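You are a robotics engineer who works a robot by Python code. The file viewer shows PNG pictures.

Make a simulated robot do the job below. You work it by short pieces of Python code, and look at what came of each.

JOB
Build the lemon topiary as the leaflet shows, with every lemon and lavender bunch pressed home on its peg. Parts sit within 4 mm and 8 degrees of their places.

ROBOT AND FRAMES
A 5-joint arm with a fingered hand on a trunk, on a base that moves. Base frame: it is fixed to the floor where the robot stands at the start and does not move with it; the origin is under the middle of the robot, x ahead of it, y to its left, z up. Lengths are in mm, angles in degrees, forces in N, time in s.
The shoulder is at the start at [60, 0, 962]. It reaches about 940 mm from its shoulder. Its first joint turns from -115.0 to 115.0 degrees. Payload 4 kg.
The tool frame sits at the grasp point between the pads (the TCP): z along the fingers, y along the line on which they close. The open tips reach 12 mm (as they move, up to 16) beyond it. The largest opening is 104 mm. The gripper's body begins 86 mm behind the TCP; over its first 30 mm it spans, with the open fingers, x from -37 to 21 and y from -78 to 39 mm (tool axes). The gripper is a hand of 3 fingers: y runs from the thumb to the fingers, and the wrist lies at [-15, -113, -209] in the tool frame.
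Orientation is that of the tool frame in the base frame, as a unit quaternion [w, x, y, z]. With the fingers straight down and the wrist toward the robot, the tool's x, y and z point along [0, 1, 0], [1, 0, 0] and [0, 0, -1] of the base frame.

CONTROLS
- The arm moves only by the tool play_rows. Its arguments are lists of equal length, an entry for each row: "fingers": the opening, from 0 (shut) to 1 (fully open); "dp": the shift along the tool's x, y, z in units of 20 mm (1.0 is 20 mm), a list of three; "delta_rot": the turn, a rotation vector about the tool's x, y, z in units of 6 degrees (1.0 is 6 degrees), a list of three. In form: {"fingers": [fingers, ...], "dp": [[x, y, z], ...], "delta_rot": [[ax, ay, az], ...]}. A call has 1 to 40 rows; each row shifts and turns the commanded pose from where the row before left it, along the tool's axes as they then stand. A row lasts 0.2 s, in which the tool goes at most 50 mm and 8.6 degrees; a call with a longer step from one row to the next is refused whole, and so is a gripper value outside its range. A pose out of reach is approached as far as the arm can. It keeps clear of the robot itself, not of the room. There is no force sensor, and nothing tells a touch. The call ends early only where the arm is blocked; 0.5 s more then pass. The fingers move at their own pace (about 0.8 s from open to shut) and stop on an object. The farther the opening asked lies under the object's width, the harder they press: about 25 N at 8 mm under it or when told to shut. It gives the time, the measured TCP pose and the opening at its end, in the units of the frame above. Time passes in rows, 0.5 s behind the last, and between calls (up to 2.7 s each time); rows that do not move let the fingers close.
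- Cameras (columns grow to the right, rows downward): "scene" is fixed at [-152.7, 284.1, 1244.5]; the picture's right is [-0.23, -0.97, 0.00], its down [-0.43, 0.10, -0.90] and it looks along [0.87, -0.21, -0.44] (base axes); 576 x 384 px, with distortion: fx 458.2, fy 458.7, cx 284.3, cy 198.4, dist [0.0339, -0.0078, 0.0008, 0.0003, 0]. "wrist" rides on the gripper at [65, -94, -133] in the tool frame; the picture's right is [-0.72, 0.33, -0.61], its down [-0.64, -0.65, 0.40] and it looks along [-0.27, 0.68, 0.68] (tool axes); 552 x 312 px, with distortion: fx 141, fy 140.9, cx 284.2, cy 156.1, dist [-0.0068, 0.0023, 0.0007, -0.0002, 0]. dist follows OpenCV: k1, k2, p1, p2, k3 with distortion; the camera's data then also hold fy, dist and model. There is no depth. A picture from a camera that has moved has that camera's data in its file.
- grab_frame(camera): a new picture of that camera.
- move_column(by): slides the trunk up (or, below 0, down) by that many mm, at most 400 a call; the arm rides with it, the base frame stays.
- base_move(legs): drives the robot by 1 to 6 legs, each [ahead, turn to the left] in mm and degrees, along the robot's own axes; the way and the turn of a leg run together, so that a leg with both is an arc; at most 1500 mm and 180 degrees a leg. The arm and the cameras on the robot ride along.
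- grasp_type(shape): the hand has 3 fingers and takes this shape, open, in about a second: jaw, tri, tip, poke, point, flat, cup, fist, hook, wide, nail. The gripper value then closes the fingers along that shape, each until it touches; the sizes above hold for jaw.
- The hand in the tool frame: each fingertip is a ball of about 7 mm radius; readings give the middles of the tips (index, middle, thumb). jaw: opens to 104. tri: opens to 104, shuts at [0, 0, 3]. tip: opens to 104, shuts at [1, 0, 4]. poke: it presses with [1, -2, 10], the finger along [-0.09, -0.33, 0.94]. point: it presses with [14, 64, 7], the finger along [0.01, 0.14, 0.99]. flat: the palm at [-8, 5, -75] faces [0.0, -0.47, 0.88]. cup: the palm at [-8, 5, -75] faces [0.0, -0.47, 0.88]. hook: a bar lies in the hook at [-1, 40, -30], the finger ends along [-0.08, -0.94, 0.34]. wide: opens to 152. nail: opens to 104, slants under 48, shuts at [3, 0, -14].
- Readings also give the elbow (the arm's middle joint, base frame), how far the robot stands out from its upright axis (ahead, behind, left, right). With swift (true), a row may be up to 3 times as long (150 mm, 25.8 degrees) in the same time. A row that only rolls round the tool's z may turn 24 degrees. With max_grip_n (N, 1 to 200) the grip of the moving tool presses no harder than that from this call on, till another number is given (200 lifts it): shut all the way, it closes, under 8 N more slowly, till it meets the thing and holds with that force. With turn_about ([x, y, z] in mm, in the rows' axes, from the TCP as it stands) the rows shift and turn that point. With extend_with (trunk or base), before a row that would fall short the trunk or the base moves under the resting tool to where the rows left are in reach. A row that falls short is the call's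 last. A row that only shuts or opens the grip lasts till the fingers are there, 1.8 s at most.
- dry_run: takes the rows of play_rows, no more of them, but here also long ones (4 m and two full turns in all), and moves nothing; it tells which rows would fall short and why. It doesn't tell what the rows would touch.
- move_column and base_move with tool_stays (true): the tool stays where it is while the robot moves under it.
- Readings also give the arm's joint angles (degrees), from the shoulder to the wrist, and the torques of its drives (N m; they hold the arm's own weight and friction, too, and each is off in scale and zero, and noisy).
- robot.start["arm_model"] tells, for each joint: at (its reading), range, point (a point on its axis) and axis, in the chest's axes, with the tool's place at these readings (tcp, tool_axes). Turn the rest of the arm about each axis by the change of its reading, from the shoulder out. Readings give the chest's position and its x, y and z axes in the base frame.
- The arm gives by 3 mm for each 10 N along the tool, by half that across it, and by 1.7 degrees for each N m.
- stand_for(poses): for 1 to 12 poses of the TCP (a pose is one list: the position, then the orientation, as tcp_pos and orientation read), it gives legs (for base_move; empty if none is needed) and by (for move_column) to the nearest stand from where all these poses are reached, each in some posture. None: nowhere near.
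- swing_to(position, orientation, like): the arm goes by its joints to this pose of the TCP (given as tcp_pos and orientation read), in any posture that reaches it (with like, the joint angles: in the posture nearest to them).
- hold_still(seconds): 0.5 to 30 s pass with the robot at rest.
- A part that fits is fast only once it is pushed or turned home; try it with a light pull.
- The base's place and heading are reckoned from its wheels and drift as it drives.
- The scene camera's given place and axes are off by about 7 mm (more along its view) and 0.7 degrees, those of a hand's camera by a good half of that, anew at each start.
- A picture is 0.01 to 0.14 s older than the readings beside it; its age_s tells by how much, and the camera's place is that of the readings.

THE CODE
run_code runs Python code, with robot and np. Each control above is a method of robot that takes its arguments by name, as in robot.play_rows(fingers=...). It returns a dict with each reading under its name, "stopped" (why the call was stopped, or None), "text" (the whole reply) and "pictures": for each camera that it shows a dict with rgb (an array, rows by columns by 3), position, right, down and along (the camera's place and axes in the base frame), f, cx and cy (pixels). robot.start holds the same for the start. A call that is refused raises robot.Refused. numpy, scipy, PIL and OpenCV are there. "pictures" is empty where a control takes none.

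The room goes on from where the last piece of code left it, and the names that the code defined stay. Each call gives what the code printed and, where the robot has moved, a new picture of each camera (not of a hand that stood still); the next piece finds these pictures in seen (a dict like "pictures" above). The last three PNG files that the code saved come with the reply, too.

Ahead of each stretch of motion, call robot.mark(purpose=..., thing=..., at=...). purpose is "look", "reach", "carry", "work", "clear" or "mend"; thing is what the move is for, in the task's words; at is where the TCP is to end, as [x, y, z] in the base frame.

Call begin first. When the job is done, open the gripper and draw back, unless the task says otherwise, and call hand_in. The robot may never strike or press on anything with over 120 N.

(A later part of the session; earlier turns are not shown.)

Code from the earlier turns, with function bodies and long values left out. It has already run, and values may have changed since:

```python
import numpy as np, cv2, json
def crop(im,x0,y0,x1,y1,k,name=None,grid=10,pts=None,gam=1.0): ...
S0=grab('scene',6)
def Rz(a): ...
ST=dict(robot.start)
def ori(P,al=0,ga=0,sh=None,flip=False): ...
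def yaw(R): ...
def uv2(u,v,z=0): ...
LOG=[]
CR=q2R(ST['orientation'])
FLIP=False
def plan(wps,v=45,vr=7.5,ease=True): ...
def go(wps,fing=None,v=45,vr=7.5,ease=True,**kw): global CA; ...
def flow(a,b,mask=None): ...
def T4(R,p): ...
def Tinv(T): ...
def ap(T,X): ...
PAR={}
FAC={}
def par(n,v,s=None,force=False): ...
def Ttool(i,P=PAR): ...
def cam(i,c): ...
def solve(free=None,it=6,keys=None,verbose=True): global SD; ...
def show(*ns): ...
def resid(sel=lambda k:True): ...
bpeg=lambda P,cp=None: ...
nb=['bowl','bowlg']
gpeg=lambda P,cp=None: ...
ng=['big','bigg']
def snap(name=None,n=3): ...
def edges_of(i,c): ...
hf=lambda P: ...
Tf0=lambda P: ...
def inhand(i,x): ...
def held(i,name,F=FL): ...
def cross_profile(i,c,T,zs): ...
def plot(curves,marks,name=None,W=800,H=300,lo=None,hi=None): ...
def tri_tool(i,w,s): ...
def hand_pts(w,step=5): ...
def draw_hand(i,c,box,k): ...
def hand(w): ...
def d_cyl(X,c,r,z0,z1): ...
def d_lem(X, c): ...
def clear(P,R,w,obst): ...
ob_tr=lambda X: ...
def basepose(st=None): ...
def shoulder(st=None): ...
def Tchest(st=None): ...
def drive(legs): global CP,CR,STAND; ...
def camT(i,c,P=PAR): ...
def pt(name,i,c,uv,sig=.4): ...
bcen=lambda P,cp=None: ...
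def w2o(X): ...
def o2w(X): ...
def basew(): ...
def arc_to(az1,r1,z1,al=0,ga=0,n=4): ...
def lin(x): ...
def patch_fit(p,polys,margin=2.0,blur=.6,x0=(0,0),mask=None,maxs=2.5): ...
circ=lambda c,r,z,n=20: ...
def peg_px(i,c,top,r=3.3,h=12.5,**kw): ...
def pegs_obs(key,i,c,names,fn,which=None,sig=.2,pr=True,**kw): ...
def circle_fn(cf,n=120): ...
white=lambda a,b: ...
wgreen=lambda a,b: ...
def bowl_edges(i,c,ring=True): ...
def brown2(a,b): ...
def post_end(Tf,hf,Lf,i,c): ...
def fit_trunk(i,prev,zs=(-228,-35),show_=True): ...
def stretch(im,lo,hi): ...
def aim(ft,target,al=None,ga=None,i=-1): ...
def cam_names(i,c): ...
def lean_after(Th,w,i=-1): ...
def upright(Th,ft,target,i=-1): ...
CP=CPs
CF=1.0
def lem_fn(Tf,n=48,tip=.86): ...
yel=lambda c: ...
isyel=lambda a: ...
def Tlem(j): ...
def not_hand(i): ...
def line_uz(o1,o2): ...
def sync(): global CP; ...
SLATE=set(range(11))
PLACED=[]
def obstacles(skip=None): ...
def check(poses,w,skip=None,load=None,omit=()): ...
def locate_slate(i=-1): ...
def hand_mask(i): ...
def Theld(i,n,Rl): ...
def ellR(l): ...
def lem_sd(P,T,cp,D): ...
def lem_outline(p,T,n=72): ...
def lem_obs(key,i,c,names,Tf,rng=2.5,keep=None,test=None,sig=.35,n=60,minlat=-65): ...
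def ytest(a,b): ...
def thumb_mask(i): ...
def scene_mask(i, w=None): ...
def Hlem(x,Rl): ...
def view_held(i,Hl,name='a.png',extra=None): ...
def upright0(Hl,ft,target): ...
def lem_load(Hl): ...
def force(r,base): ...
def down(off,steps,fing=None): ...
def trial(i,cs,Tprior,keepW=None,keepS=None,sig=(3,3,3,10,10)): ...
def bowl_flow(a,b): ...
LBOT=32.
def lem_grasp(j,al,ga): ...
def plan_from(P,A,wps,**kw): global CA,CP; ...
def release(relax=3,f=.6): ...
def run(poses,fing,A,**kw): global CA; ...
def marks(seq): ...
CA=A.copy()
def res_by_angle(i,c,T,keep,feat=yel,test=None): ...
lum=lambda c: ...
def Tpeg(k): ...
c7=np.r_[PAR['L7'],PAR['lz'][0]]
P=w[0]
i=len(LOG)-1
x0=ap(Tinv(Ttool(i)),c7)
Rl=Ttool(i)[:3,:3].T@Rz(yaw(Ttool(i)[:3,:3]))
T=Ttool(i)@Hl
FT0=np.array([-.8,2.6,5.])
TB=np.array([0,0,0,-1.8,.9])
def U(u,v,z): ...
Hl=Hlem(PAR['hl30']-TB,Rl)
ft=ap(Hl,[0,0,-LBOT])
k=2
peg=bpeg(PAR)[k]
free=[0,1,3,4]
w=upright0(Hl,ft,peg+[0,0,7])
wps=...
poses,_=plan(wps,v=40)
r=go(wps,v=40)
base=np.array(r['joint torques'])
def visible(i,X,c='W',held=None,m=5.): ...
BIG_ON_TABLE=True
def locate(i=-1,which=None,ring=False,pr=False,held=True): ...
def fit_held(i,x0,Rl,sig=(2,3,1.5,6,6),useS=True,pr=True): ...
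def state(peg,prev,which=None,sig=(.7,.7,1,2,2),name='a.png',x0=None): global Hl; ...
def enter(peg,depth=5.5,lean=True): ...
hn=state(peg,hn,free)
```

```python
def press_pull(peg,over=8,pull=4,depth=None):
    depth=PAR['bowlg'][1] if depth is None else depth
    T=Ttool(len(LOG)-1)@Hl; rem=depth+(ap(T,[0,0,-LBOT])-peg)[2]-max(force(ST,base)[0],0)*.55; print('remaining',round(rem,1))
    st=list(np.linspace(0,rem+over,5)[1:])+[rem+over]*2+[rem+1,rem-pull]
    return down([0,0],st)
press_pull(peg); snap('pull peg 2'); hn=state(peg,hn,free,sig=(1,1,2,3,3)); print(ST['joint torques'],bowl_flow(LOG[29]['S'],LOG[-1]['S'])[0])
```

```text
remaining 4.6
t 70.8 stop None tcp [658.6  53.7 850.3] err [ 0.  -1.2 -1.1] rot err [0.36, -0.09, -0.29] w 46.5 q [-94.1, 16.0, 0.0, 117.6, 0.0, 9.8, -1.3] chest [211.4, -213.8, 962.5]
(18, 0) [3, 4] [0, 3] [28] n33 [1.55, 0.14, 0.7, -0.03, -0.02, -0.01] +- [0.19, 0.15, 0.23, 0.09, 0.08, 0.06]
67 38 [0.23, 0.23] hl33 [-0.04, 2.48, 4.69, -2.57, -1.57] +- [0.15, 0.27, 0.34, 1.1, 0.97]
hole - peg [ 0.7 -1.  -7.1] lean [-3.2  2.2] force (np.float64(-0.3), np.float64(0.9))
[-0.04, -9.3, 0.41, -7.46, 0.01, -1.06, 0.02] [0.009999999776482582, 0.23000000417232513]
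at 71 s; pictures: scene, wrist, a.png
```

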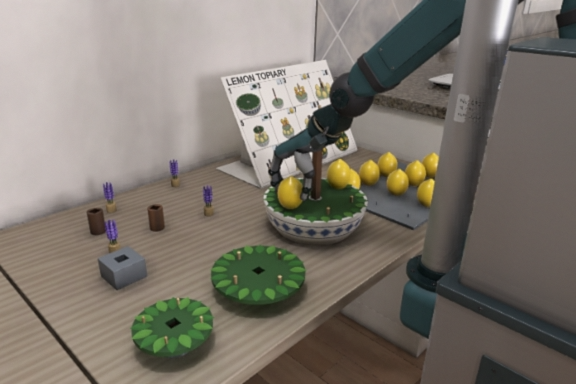

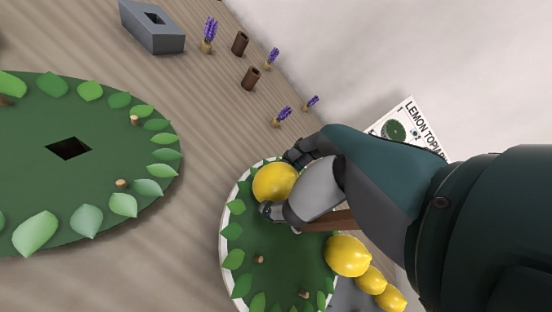

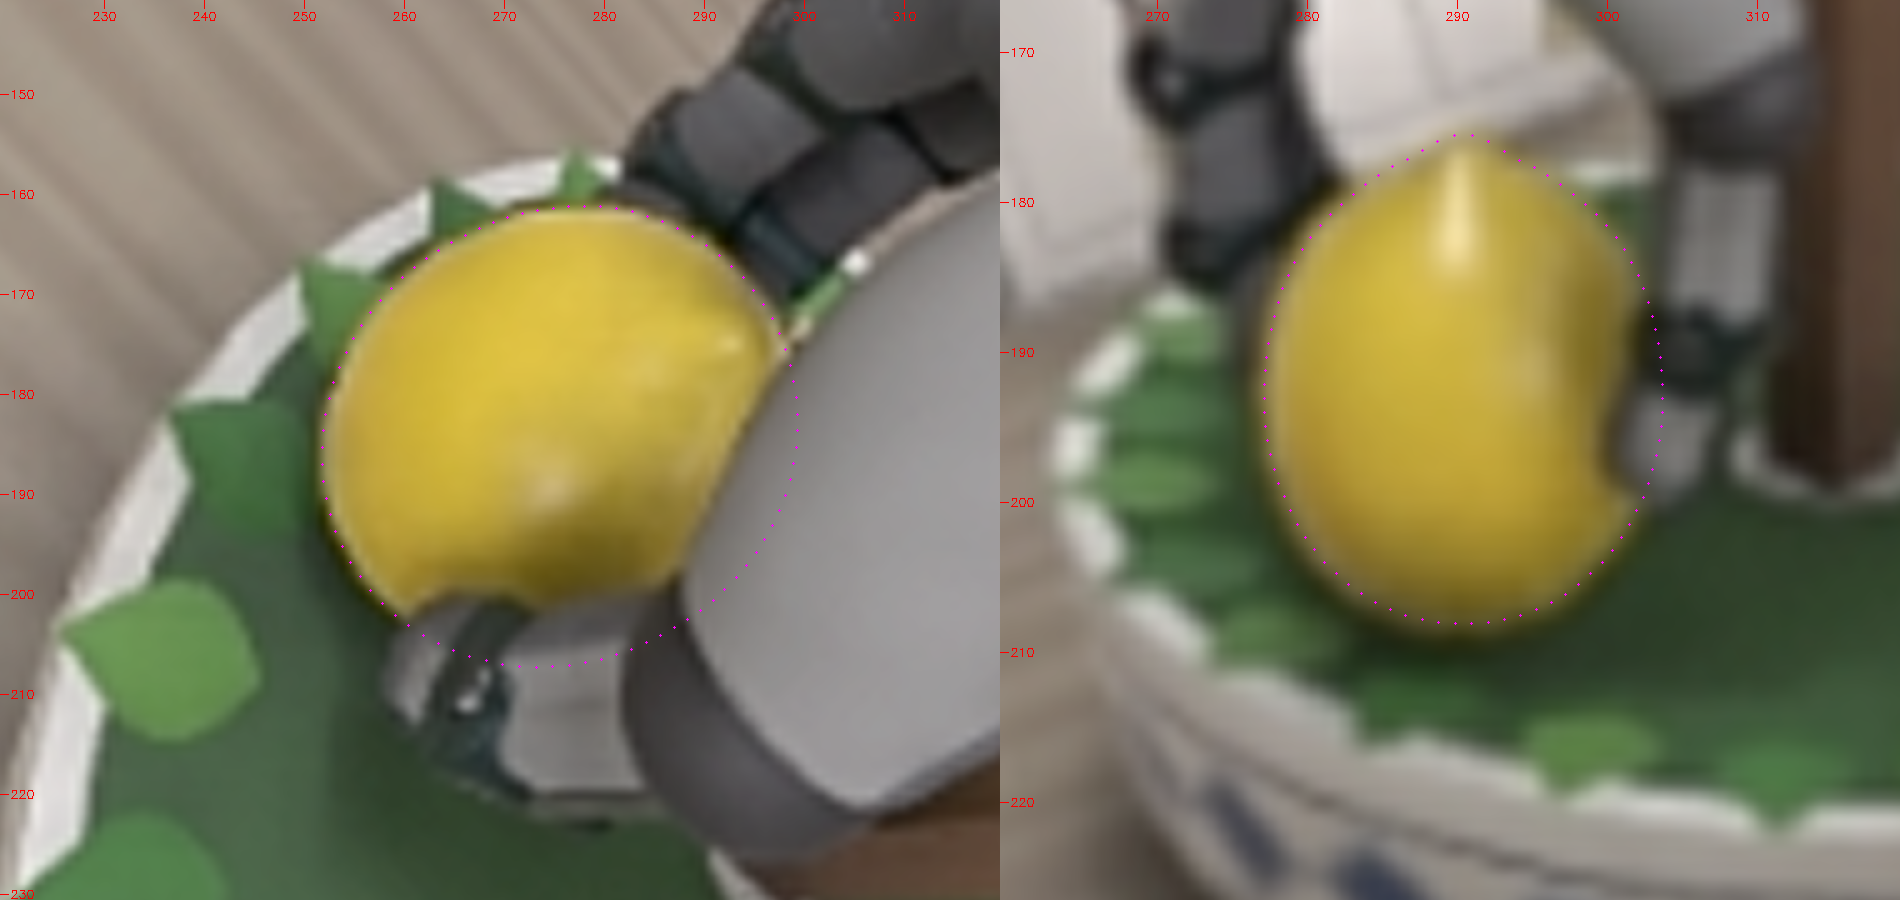

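```python
def bowl_flow(a,b):
    m=np.zeros((384,576),np.uint8); m[226:238,282:348]=255; p,f=flow(a['rgb'],b['rgb'],m); return np.median(f,0).astype(float).round(2).tolist()
print(bowl_flow(S0,LOG[-1]['S']),bowl_flow(LOG[31]['S'],LOG[-1]['S']))
robot.mark(purpose='mend',thing='lemon 2',at=(CP+[0,0,12]).tolist())
ft=ap(Hl,[0,0,-LBOT]); w=upright(Hl,ft,peg+[0,0,5]); a=(CA+.7*(np.array(w[1:])-CA)); w=aim(ft,peg+[0,0,5],*a); print(w,CA)
P0=CP.copy(); poses=[(P0+[0,0,4],ori(P0+[0,0,4],*CA)),(P0+[0,0,9],ori(P0+[0,0,9],*CA)),(w[0],ori(*w))]
run(poses,CF,w[1:]); base=np.array(ST['joint torques']); snap('lifted peg 2'); hn=state(peg,hn,free,sig=(1,1,2,3,3))
```

```text
[18.86, -13.73] [0.01, -0.0]
(array([659.3,  55.2, 863.6]), np.float64(1.6166828097408859), np.float64(1.5466757861074028)) [-1.   0.7]
t 71.8 stop None tcp [658.2  54.9 862.3] err [-1.1 -0.3 -1.3] rot err [0.13, -0.05, -0.19] w 46.5 q [-93.9, 15.0, 0.0, 116.3, 0.0, 13.1, 3.0] chest [211.2, -213.8, 962.5]
(26, 0) [3, 4] [0, 3] [38] n34 [0.13, 0.64, 0.28, 0.06, -0.15, -0.17] +- [0.19, 0.16, 0.23, 0.09, 0.08, 0.06]
65 36 [0.12, 0.2] hl34 [0.03, 2.85, 5.05, 0.36, 0.19] +- [0.14, 0.26, 0.34, 0.99, 0.86]
hole - peg [-0.6  0.3  5. ] lean [ 2.2 -0.5] force (np.float64(0.0), np.float64(0.0))
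at 72 s; pictures: scene, wrist, a.png
```

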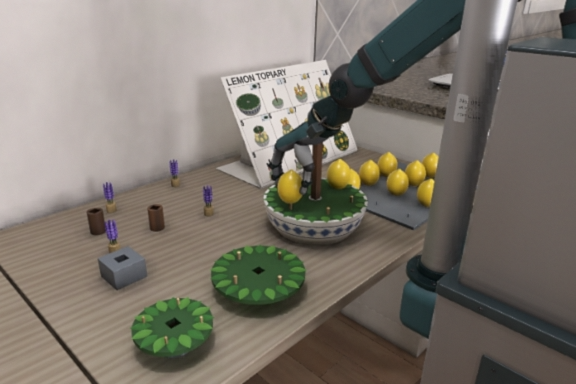

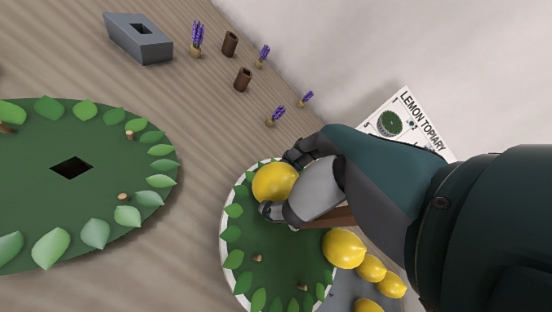

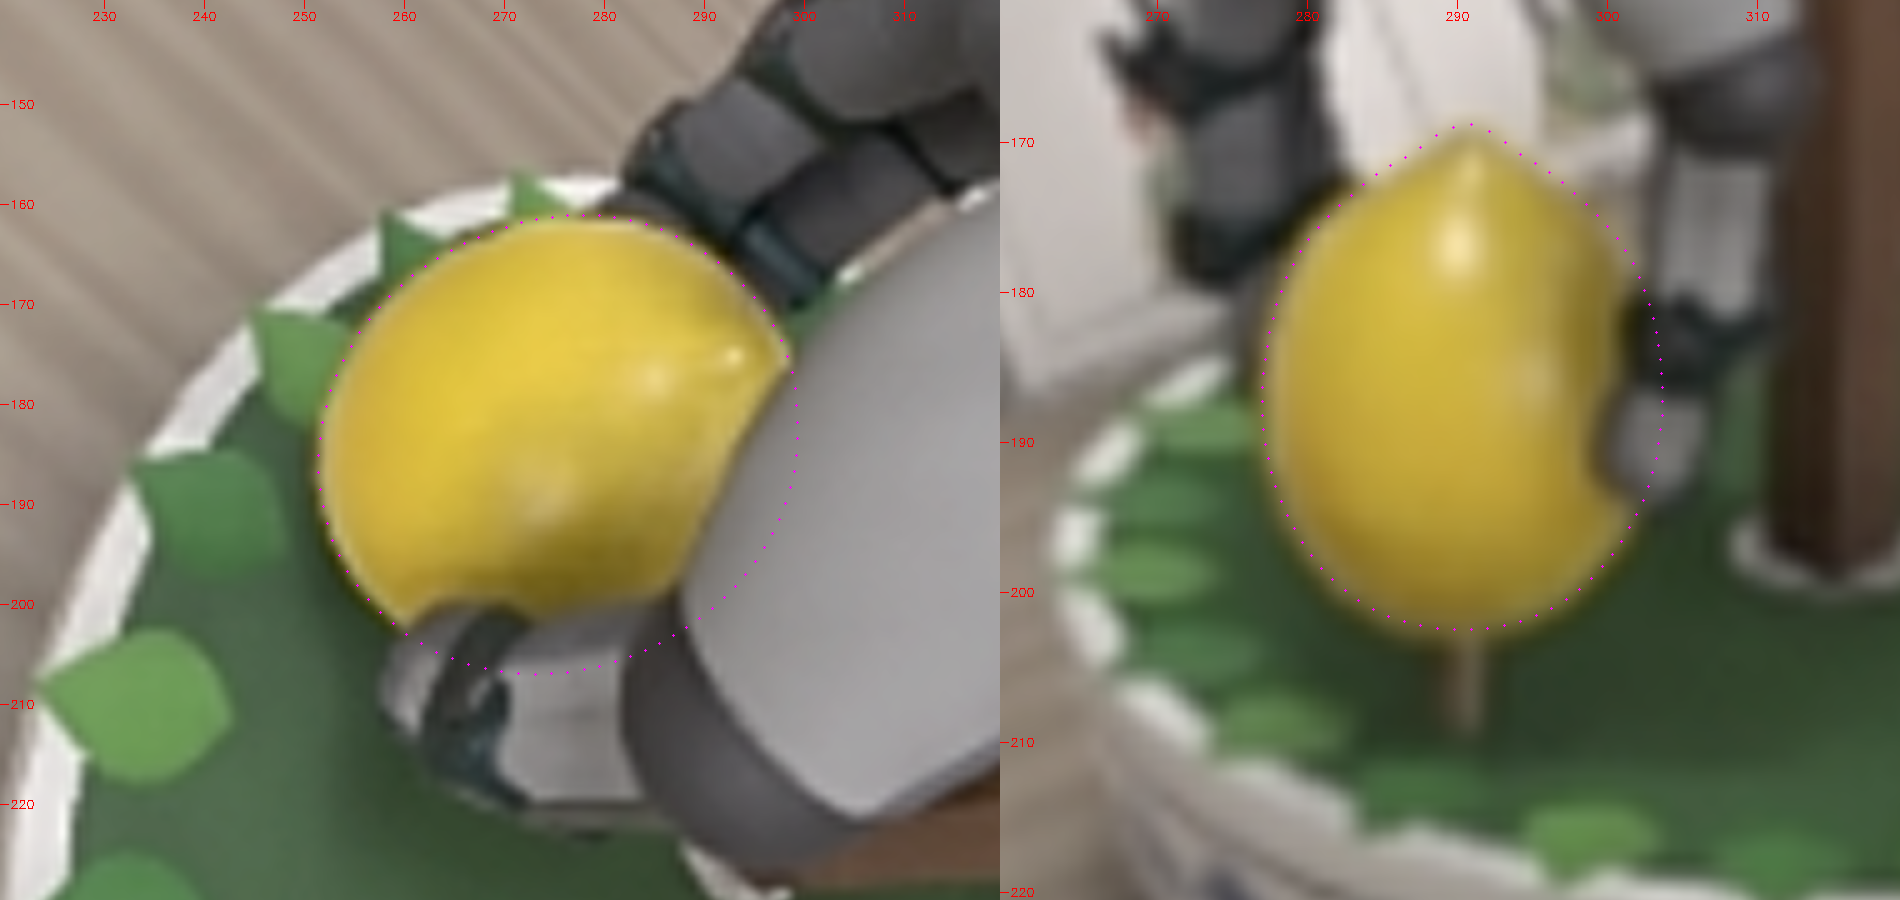

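```python
robot.mark(purpose='work',thing='lemon 2',at=(CP-[0,0,20]).tolist())
ft=ap(Hl,[0,0,-LBOT]); w=upright(Hl,ft,peg+[0,0,4]); a=(CA+.35*(np.array(w[1:])-CA)); w=aim(ft,peg+[0,0,4],*a); print(w[0]-CP,a)
poses=[(w[0]-[0,0,dz],ori(w[0]-[0,0,dz],*w[1:])) for dz in (0,1.5,4,7,10,13,16,19,21.5,23.5)]
run(poses,CF,w[1:]); snap('press peg 2'); hn=state(peg,hn,free,sig=(1,1,2,3,3)); print(ST['joint torques'],ST['fingertips'])
```

```text
[ 0.1 -0.2 -1. ] [1. 1.]
t 74.0 stop None tcp [659.1  56.2 843.1] err [-0.3  1.2  3.9] rot err [0.43, -0.24, -0.26] w 46.5 q [-94.0, 17.1, 0.0, 117.7, 0.0, 8.8, 2.1] chest [211.7, -214.9, 962.0]
(22, 0) [3, 4] [0, 3] [24] n35 [0.12, 0.98, -0.35, -0.0, -0.08, -0.02] +- [0.17, 0.14, 0.22, 0.09, 0.07, 0.05]
67 37 [0.21, 0.28] hl35 [-0.33, 1.73, 2.71, -1.78, -0.32] +- [0.14, 0.27, 0.34, 1.03, 0.91]
hole - peg [  0.2  -0.9 -12.9] lean [-0.3  0.9] force (np.float64(11.2), np.float64(11.4))
[-0.69, -5.8, 0.43, -3.43, -0.01, 0.32, 0.01] [[6.0, 32.3, 4.4], [-10.8, 30.2, 2.1], [-0.6, -28.9, 2.6]]
at 74 s; pictures: scene, wrist, a.png
```

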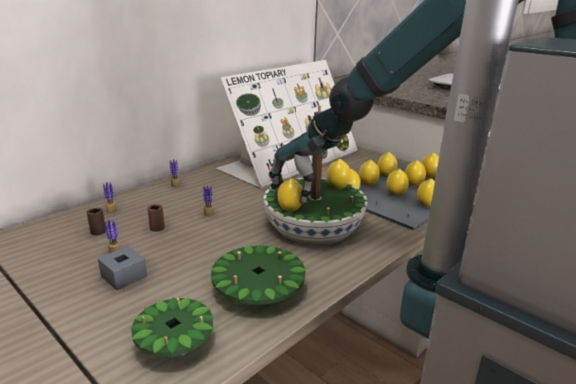

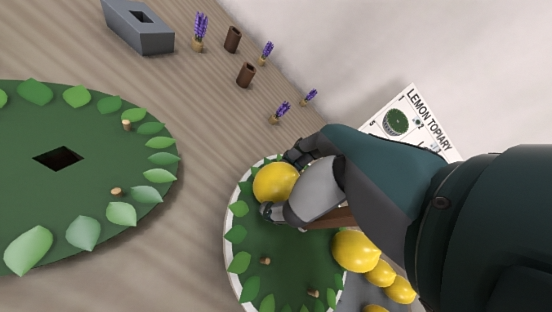

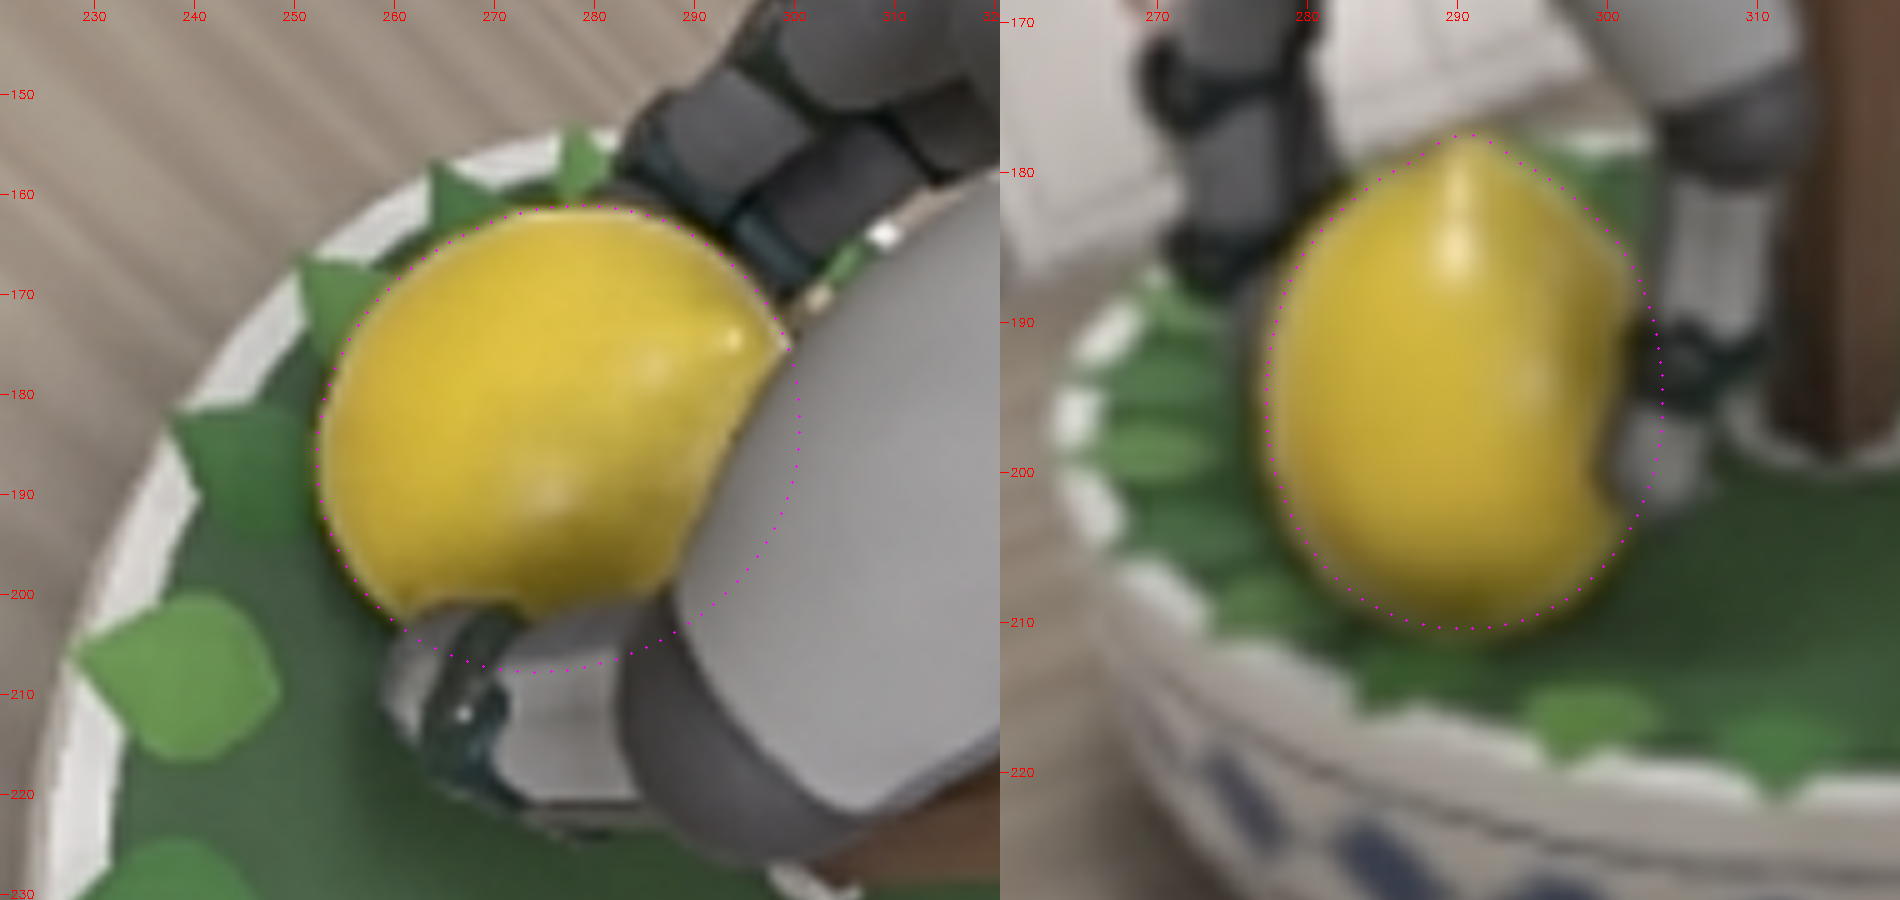

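```python
down([0,0],[-3,-5.5,-7.5]); snap('pull peg 2'); hn=state(peg,hn,free,sig=(1,1,2,3,3)); print(ST['joint torques'])
```

```text
t 75.1 stop None tcp [658.7  55.7 843.6] err [-0.7  0.7 -3.1] rot err [0.13, 0.17, -0.29] w 45.4 q [-94.0, 16.8, 0.0, 117.4, 0.0, 9.8, 2.1] chest [212.0, -213.1, 961.9]
(22, 0) [3, 4] [0, 3] [25] n36 [0.45, 0.79, 0.21, -0.01, -0.06, 0.02] +- [0.18, 0.14, 0.22, 0.09, 0.08, 0.06]
68 37 [0.23, 0.31] hl36 [-0.26, 2.05, 4.09, -2.73, -1.61] +- [0.15, 0.28, 0.36, 1.07, 0.99]
hole - peg [  0.8  -1.1 -12.8] lean [-1.5  1.2] force (np.float64(-2.0), np.float64(-1.9))
[-1.27, -9.7, 0.51, -8.63, -0.02, -1.16, 0.12]
at 75 s; pictures: scene, wrist, a.png
```

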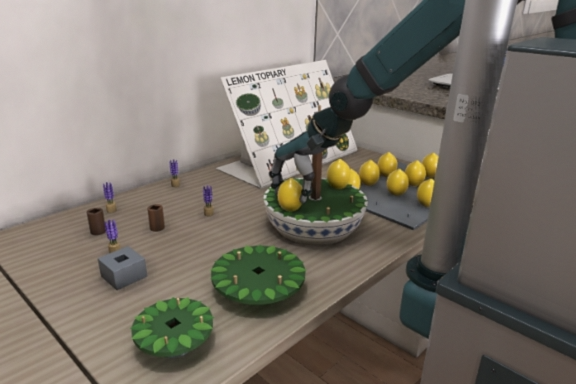

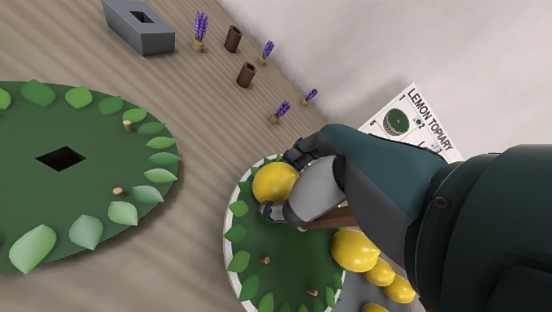

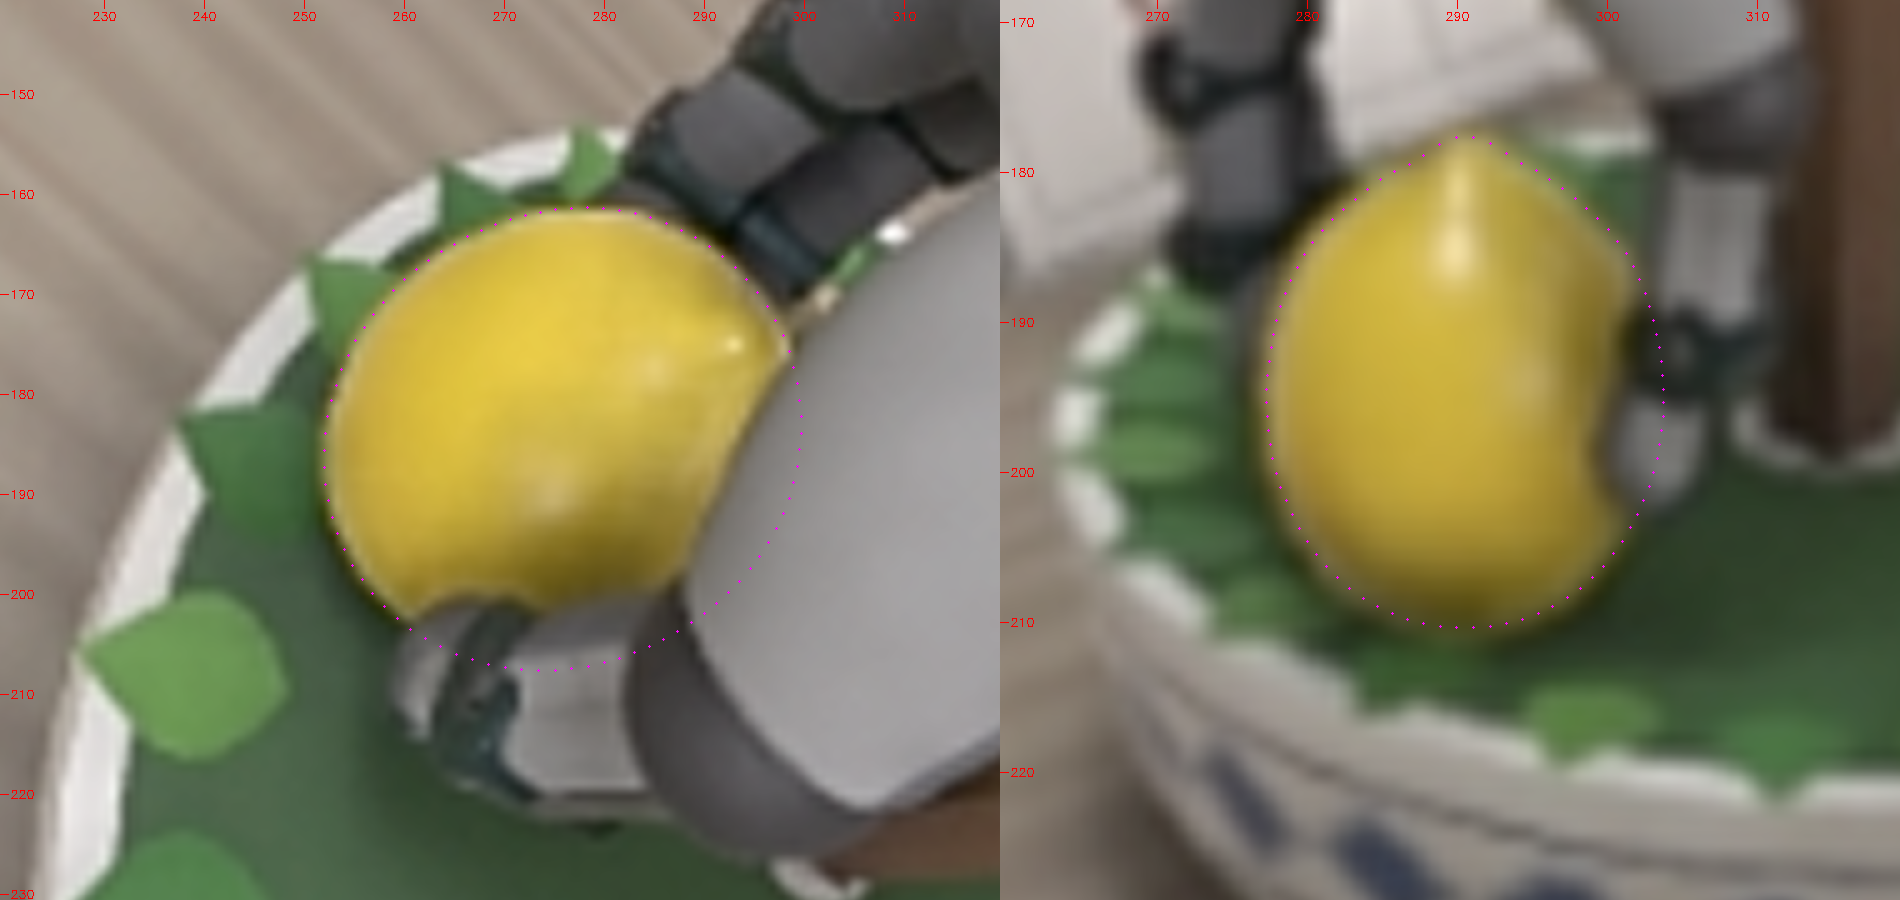

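```python
down([0,0],[-1.6]); snap('pull peg 2b'); hn=state(peg,hn,free,sig=(1,1,2,3,3)); print(ST['joint torques'])
```

```text
t 75.8 stop None tcp [659.2  55.9 844.5] err [-0.2  0.9 -3.8] rot err [0.03, 0.23, -0.25] w 45.2 q [-93.9, 16.7, 0.0, 117.4, 0.0, 9.9, 2.1] chest [212.0, -213.0, 961.9]
(20, 0) [3, 4] [0, 3] [25] n37 [0.14, 0.38, 0.11, -0.03, -0.05, 0.0] +- [0.18, 0.14, 0.22, 0.09, 0.08, 0.06]
69 38 [0.25, 0.3] hl37 [0.15, 1.64, 4.48, -3.42, -1.68] +- [0.15, 0.27, 0.34, 1.09, 1.0]
hole - peg [  0.8  -1.4 -12.6] lean [-2.   1.8] force (np.float64(-6.1), np.float64(-3.6))
[-1.33, -11.26, 0.49, -9.3, -0.01, -1.61, 0.18]
at 76 s; pictures: scene, wrist, a.png
```

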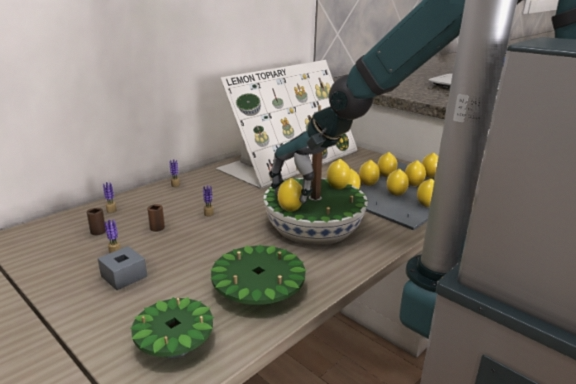

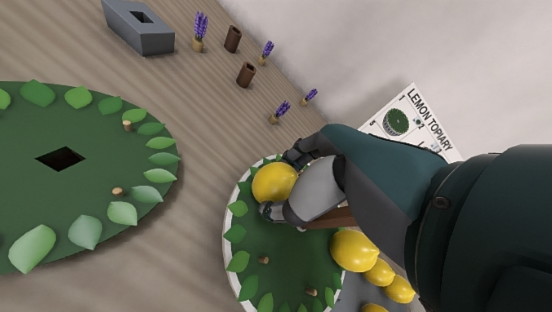

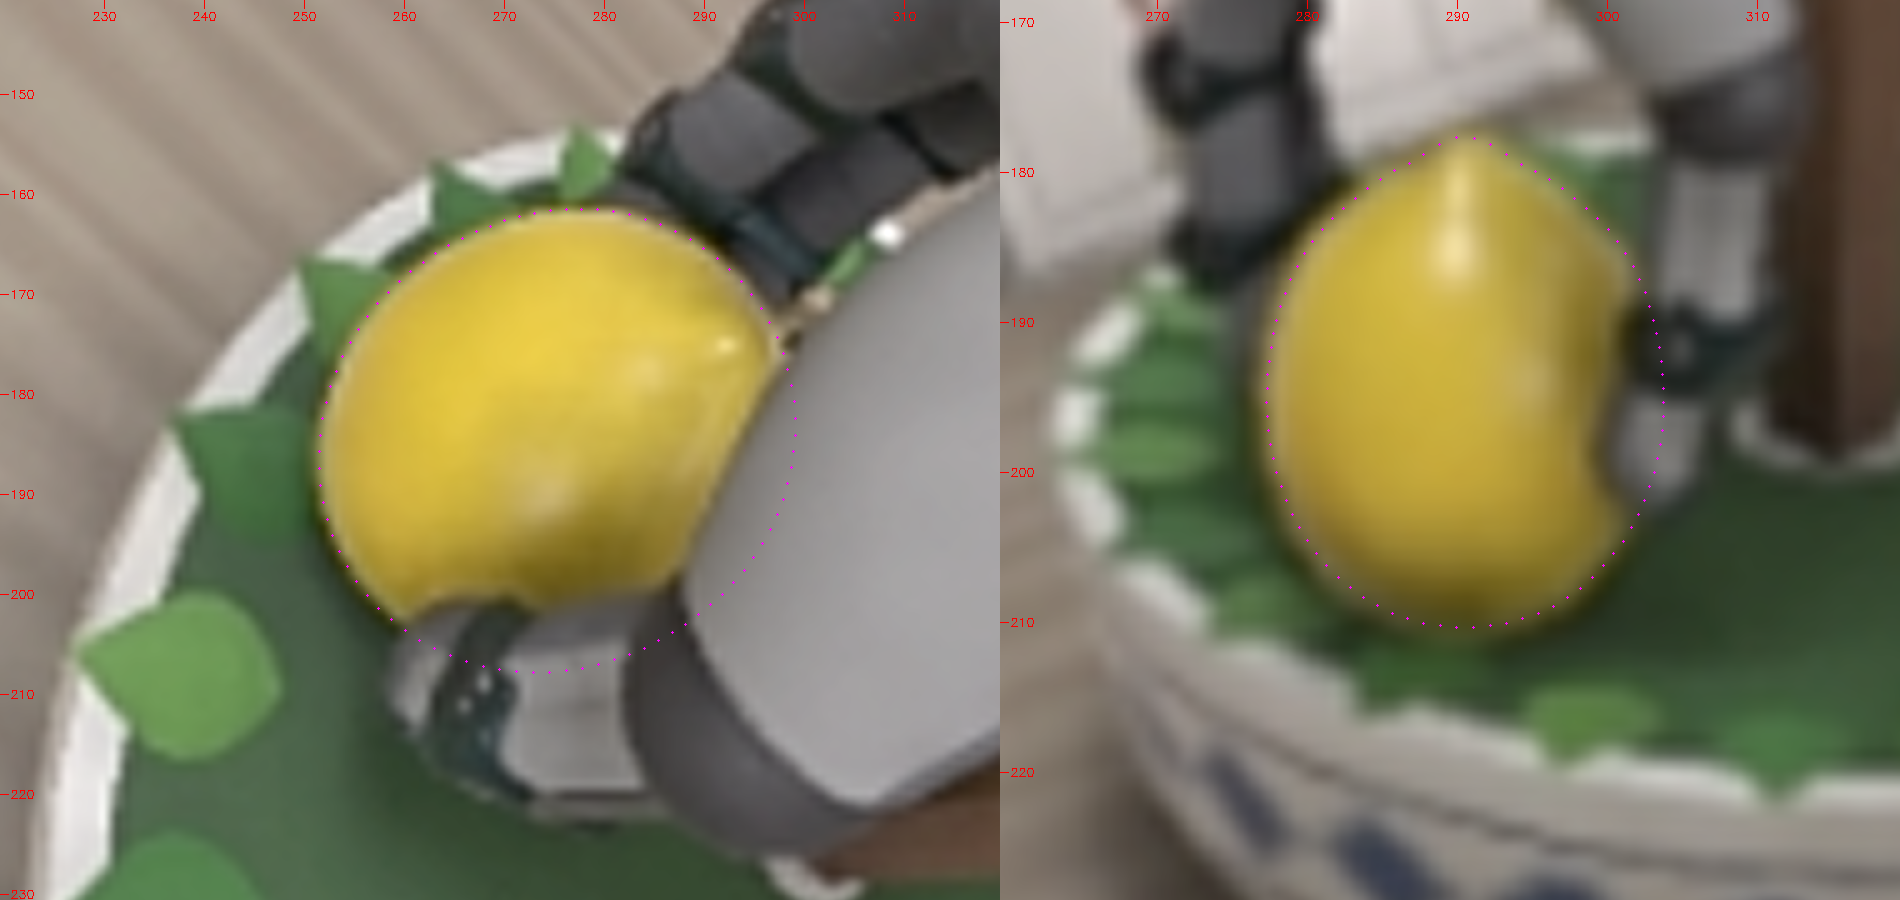

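```python
PLACED.append(Tpeg(2)(PAR)[:3,3])
def to_next(j,al,ga,via,name,prevname,relax=3,frel=.6,fopen=.68,up=48,back=None,dry=False,v=40):
    G=lem_grasp(j,al,ga); p1,f1,P=release(relax,frel); Rg=ori(G,al,ga); zb=-(Rg[:,2]+[0,0,-1]); zb/=np.linalg.norm(zb)
    zc=-(CR[:,2]+[0,0,-1]); zc/=np.linalg.norm(zc)
    wps=[(P+zc*up,*CA)]+via+[(G+zb*85,al,ga),(G+zb*42,al,ga),(G,al,ga)]
    p2,A=plan_from(P,CA,wps,v=v); k1=3
    print(len(p2),'leave',check(p2[:k1],104*frel),'go',check(p2[k1:],104*fopen))
    if dry: return G
    r=marks([(dict(purpose='clear',thing=prevname,at=p2[k1-1][0].tolist()),p1+p2[:k1],f1+[frel]*k1),(dict(purpose='reach',thing=name,at=G.tolist()),p2[k1:],[fopen]*(len(p2)-k1))]); CA[:]=A
    snap('around '+name); i=len(LOG)-1; locate_slate(j=j); print('lemon in tool',ap(Tinv(Ttool(i)),np.r_[PAR['L%d'%j],PAR['lz'][0]]))
    crop(LOG[i]['W'],150,60,400,280,5,'a.png',pts=edges_of(i,'W'))
def locate_slate(i=-1,j=None):
    i=i%len(LOG); kp=not_hand(i); kt=thumb_mask(i)
    for it in range(3):
        n=[lem_obs('lem%d'%k,i,'W',['L%d'%k,'lz'],Tlem(k),keep=kt if k==j else kp,rng=3 if it==0 else 1.5,sig=.3 if k==j else .5,n=100 if k==j else 60) for k in SLATE]; a=bowl_edges(i,'W',False); solve(['n%d'%i],verbose=False)
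    print(n,a,end=' '); show('n%d'%i)
via=[(U(520,-290,925),0,0),(U(482,-400,925),0,5),(U(520,-520,915),0,14)]
to_next(0,0,23,via,'lemon 3','lemon 2',dry=True)
for k in(0,1):
    for ga in(20,23,26):
        P=w2o(Tpeg(k)(PAR)[:3,3]); R=ori(P,0,ga); print(k,ga,check([(P-R@FT0+[0,0,z],R) for z in(-3,20,40)],68))
```

```text
17 leave {'trunk': 31, 'bowl': 43, 'placed': 6} go {'trunk': 36, 'bowl': 40, 'table': 18, 'slate': 6, 'placed': 45}
0 20 {'trunk': 19, 'bowl': 8, 'placed': 20}
0 23 {'trunk': 24, 'bowl': 6, 'placed': 21}
0 26 {'trunk': 26, 'bowl': 5, 'placed': 21}
1 20 {'trunk': 13, 'bowl': 8, 'placed': 14}
1 23 {'trunk': 21, 'bowl': 6, 'placed': 15}
1 26 {'trunk': 30, 'bowl': 5, 'placed': 16}
at 76 s; pictures: none, as the robot has not moved
```

```python
FT0=np.array([-.8,2.6,5.5])
to_next(0,0,21,via,'lemon 3','lemon 2')
```

```text
17 leave {'trunk': 31, 'bowl': 43, 'placed': 6} go {'trunk': 36, 'bowl': 39, 'table': 20, 'slate': 6, 'placed': 45}
t 81.8 stop None tcp [ 824.1 -142.1  784.6] err [-2.3 -1.4  0.7] rot err [0.01, -0.15, -0.26] w 70.6 q [-68.6, 40.8, 0.0, 84.2, 0.0, 38.8, 0.3] chest [211.7, -213.1, 961.9]
[70, 8, 5, 43, 27, 0, 0, 0, 0] (39, 0) n38 [0.67, 1.28, -0.94, -0.03, 0.18, -0.09] +- [0.06, 0.08, 0.12, 0.08, 0.04, 0.03]
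lemon in tool [-0.9  3.9  6.7]
at 82 s; pictures: scene, wrist, a.png
```

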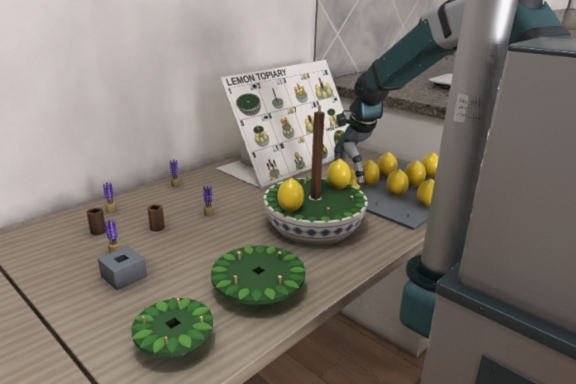

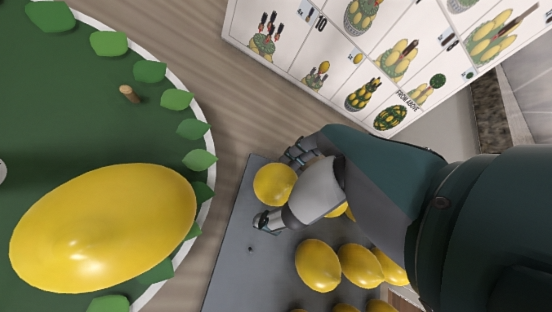

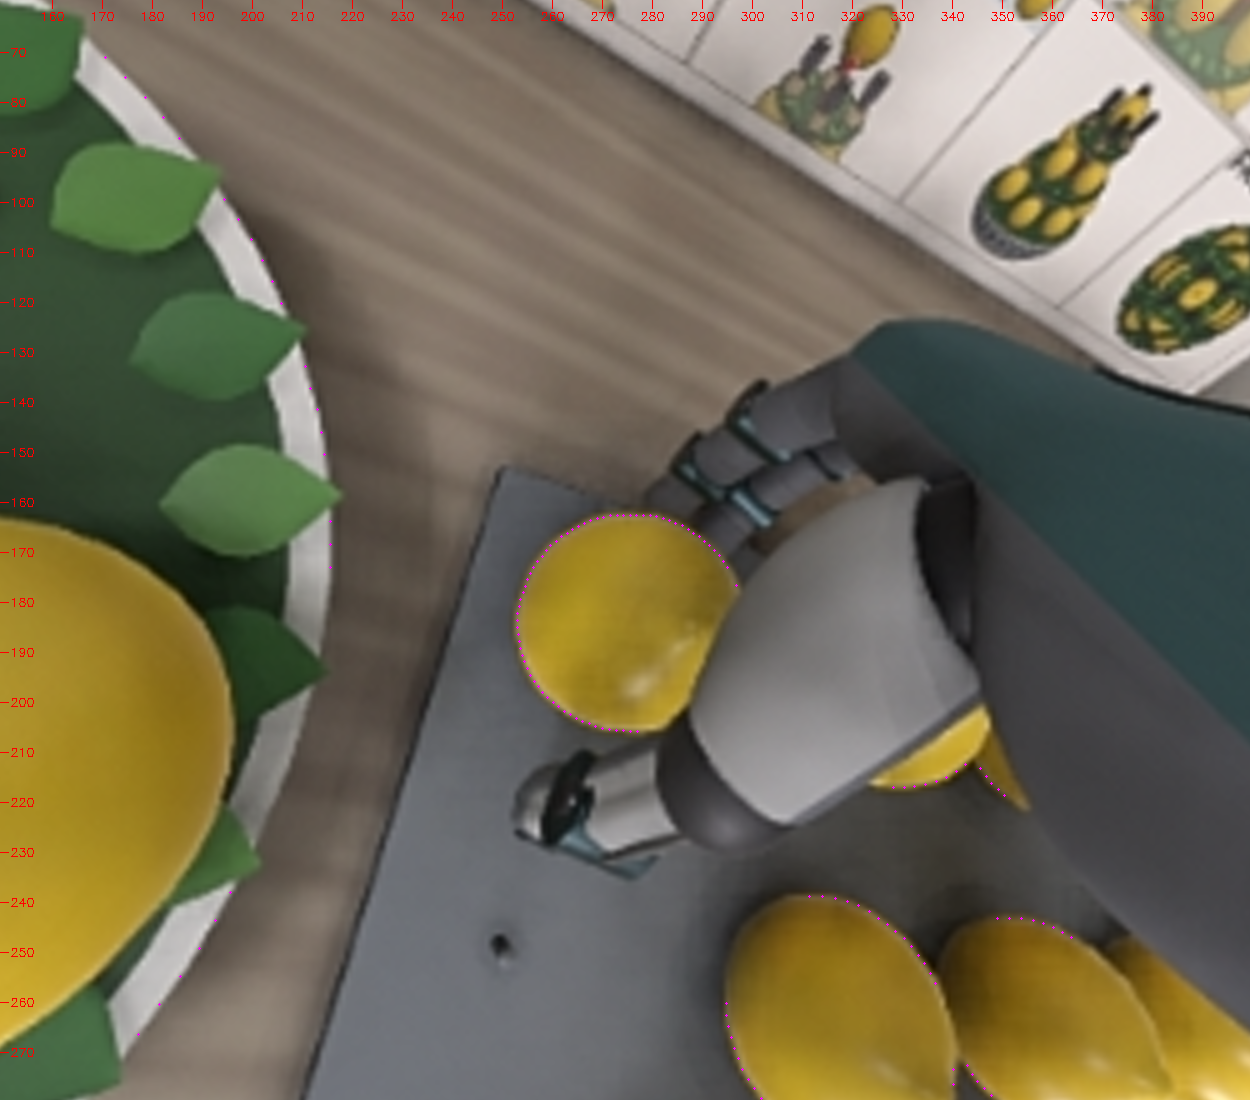

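```python
def close_on(j,name,useS=True):
    global Rl,Hl
    c=np.r_[PAR['L%d'%j],PAR['lz'][0]]; x=ap(Tinv(Ttool(len(LOG)-1)),c); tgt=FT0.copy(); tgt[2]=np.clip(x[2],FT0[2]-1,FT0[2]+1)
    P=aim(tgt,c)[0]
    if np.linalg.norm(x[:2]-FT0[:2])<.8 and abs(x[2]-FT0[2])<2: P=CP.copy()
    print('shift',P-CP); r=run([(P,ori(P,*CA))]*4,[.62,.56,.5,.4],CA); print(r['fingertips'])
    snap(name+' gripped'); i=len(LOG)-1; SLATE.discard(j); locate_slate(); x0=ap(Tinv(Ttool(i)),c); print('before, in tool',x0)
    Rl=Ttool(i)[:3,:3].T@Rz(yaw(Ttool(i)[:3,:3]))
    Hl=fit_held(i,np.r_[x0,0,0],Rl,sig=(2,2,1,4,4),useS=useS); view_held(i,Hl); T=Ttool(i)@Hl; print('bottom moved',ap(T,[0,0,-LBOT])-(c-[0,0,LBOT])); return 'hl%d'%i
hn=close_on(0,'lemon 3',useS=False)
```

```text
shift [ 1.1  0.1 -0.6]
t 83.7 stop None tcp [ 825.6 -140.2  784.9] err [-1.9  0.4  1.6] rot err [0.01, -0.15, -0.26] w 43.7 q [-68.7, 41.2, 0.0, 83.7, 0.0, 39.0, 0.4] chest [211.7, -213.1, 961.9]
[[6.0, 31.9, 3.2], [-10.7, 30.1, 2.7], [0.6, -28.2, 2.6]]
[12, 6, 42, 26, 0, 0, 0, 0] (39, 0) n39 [0.2, 0.97, -0.11, -0.03, 0.12, -0.09] +- [0.09, 0.09, 0.13, 0.09, 0.04, 0.03]
before, in tool [-1.   2.1  6.5]
67 0 [0.1] hl39 [-0.86, 2.19, 6.41, 1.7, 0.28] +- [0.24, 0.55, 0.75, 2.08, 1.8]
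bottom moved [-0.2  1.1  0.1]
at 84 s; pictures: scene, wrist, a.png
```

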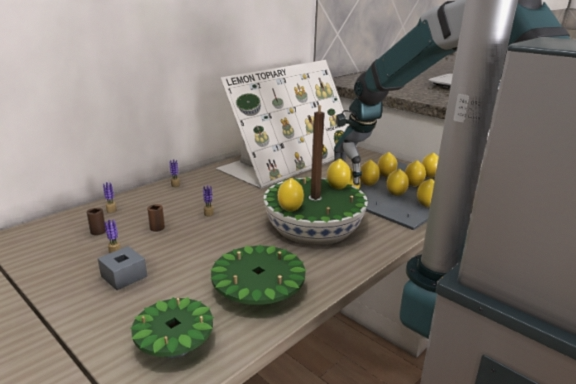

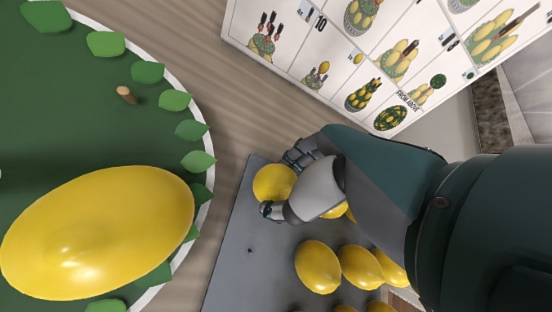

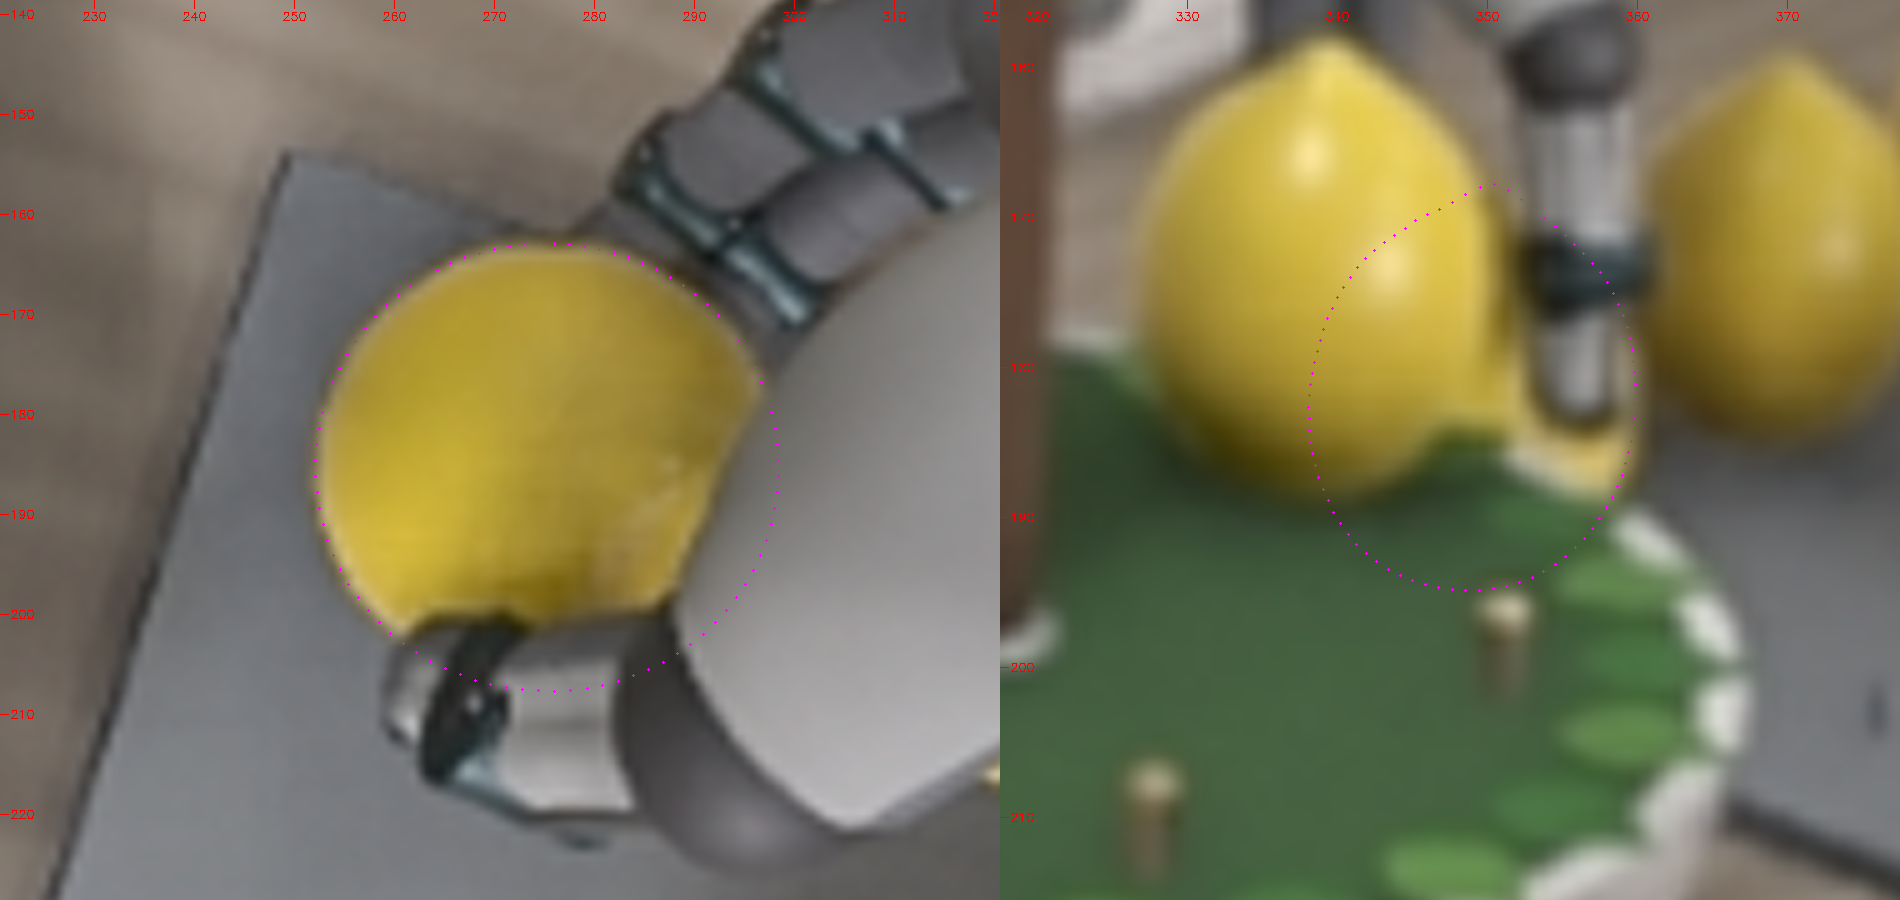

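```python
def carry(k,via,name,pegs=None,dry=False,h=7,v=38):
    global peg,base
    peg=(bpeg(PAR) if pegs is None else pegs)[k]; ft=ap(Hl,[0,0,-LBOT]); w=upright0(Hl,ft,peg+[0,0,h]); print(w)
    wps=[(CP+[0,0,35],*CA)]+[(p,w[1],w[2]) if np.ndim(p[0])==0 else p for p in via]+[(w[0]+[0,0,26],w[1],w[2]),w]
    poses,_=plan(wps,v=v); print(len(poses),check(poses,46,load=lem_load(Hl)))
    if dry: return
    robot.mark(purpose='carry',thing=name,at=(w[0]-[0,0,h+12]).tolist())
    r=go(wps,v=v); print(r['fingertips']); base=np.array(r['joint torques']); snap(name+' over peg')
TB0=TB.copy(); TB=np.zeros(5); PAR[hn][3:]=0; Hl=Hlem(PAR[hn],Rl)
via=[U(640,-535,872),U(668,-470,900)]
carry(0,via,'lemon 3',dry=True)
```

```text
(array([780.2,  -7.5, 866.9]), np.float64(0.24936411449709378), np.float64(20.806525516669176))
8 {'trunk': 29, '*trunk': 42, 'bowl': 36, '*bowl': 17, 'table': 43, '*table': 24, 'slate': 36, '*slate': 34, 'placed': 32, '*placed': 27}
at 84 s; pictures: none, as the robot has not moved
```

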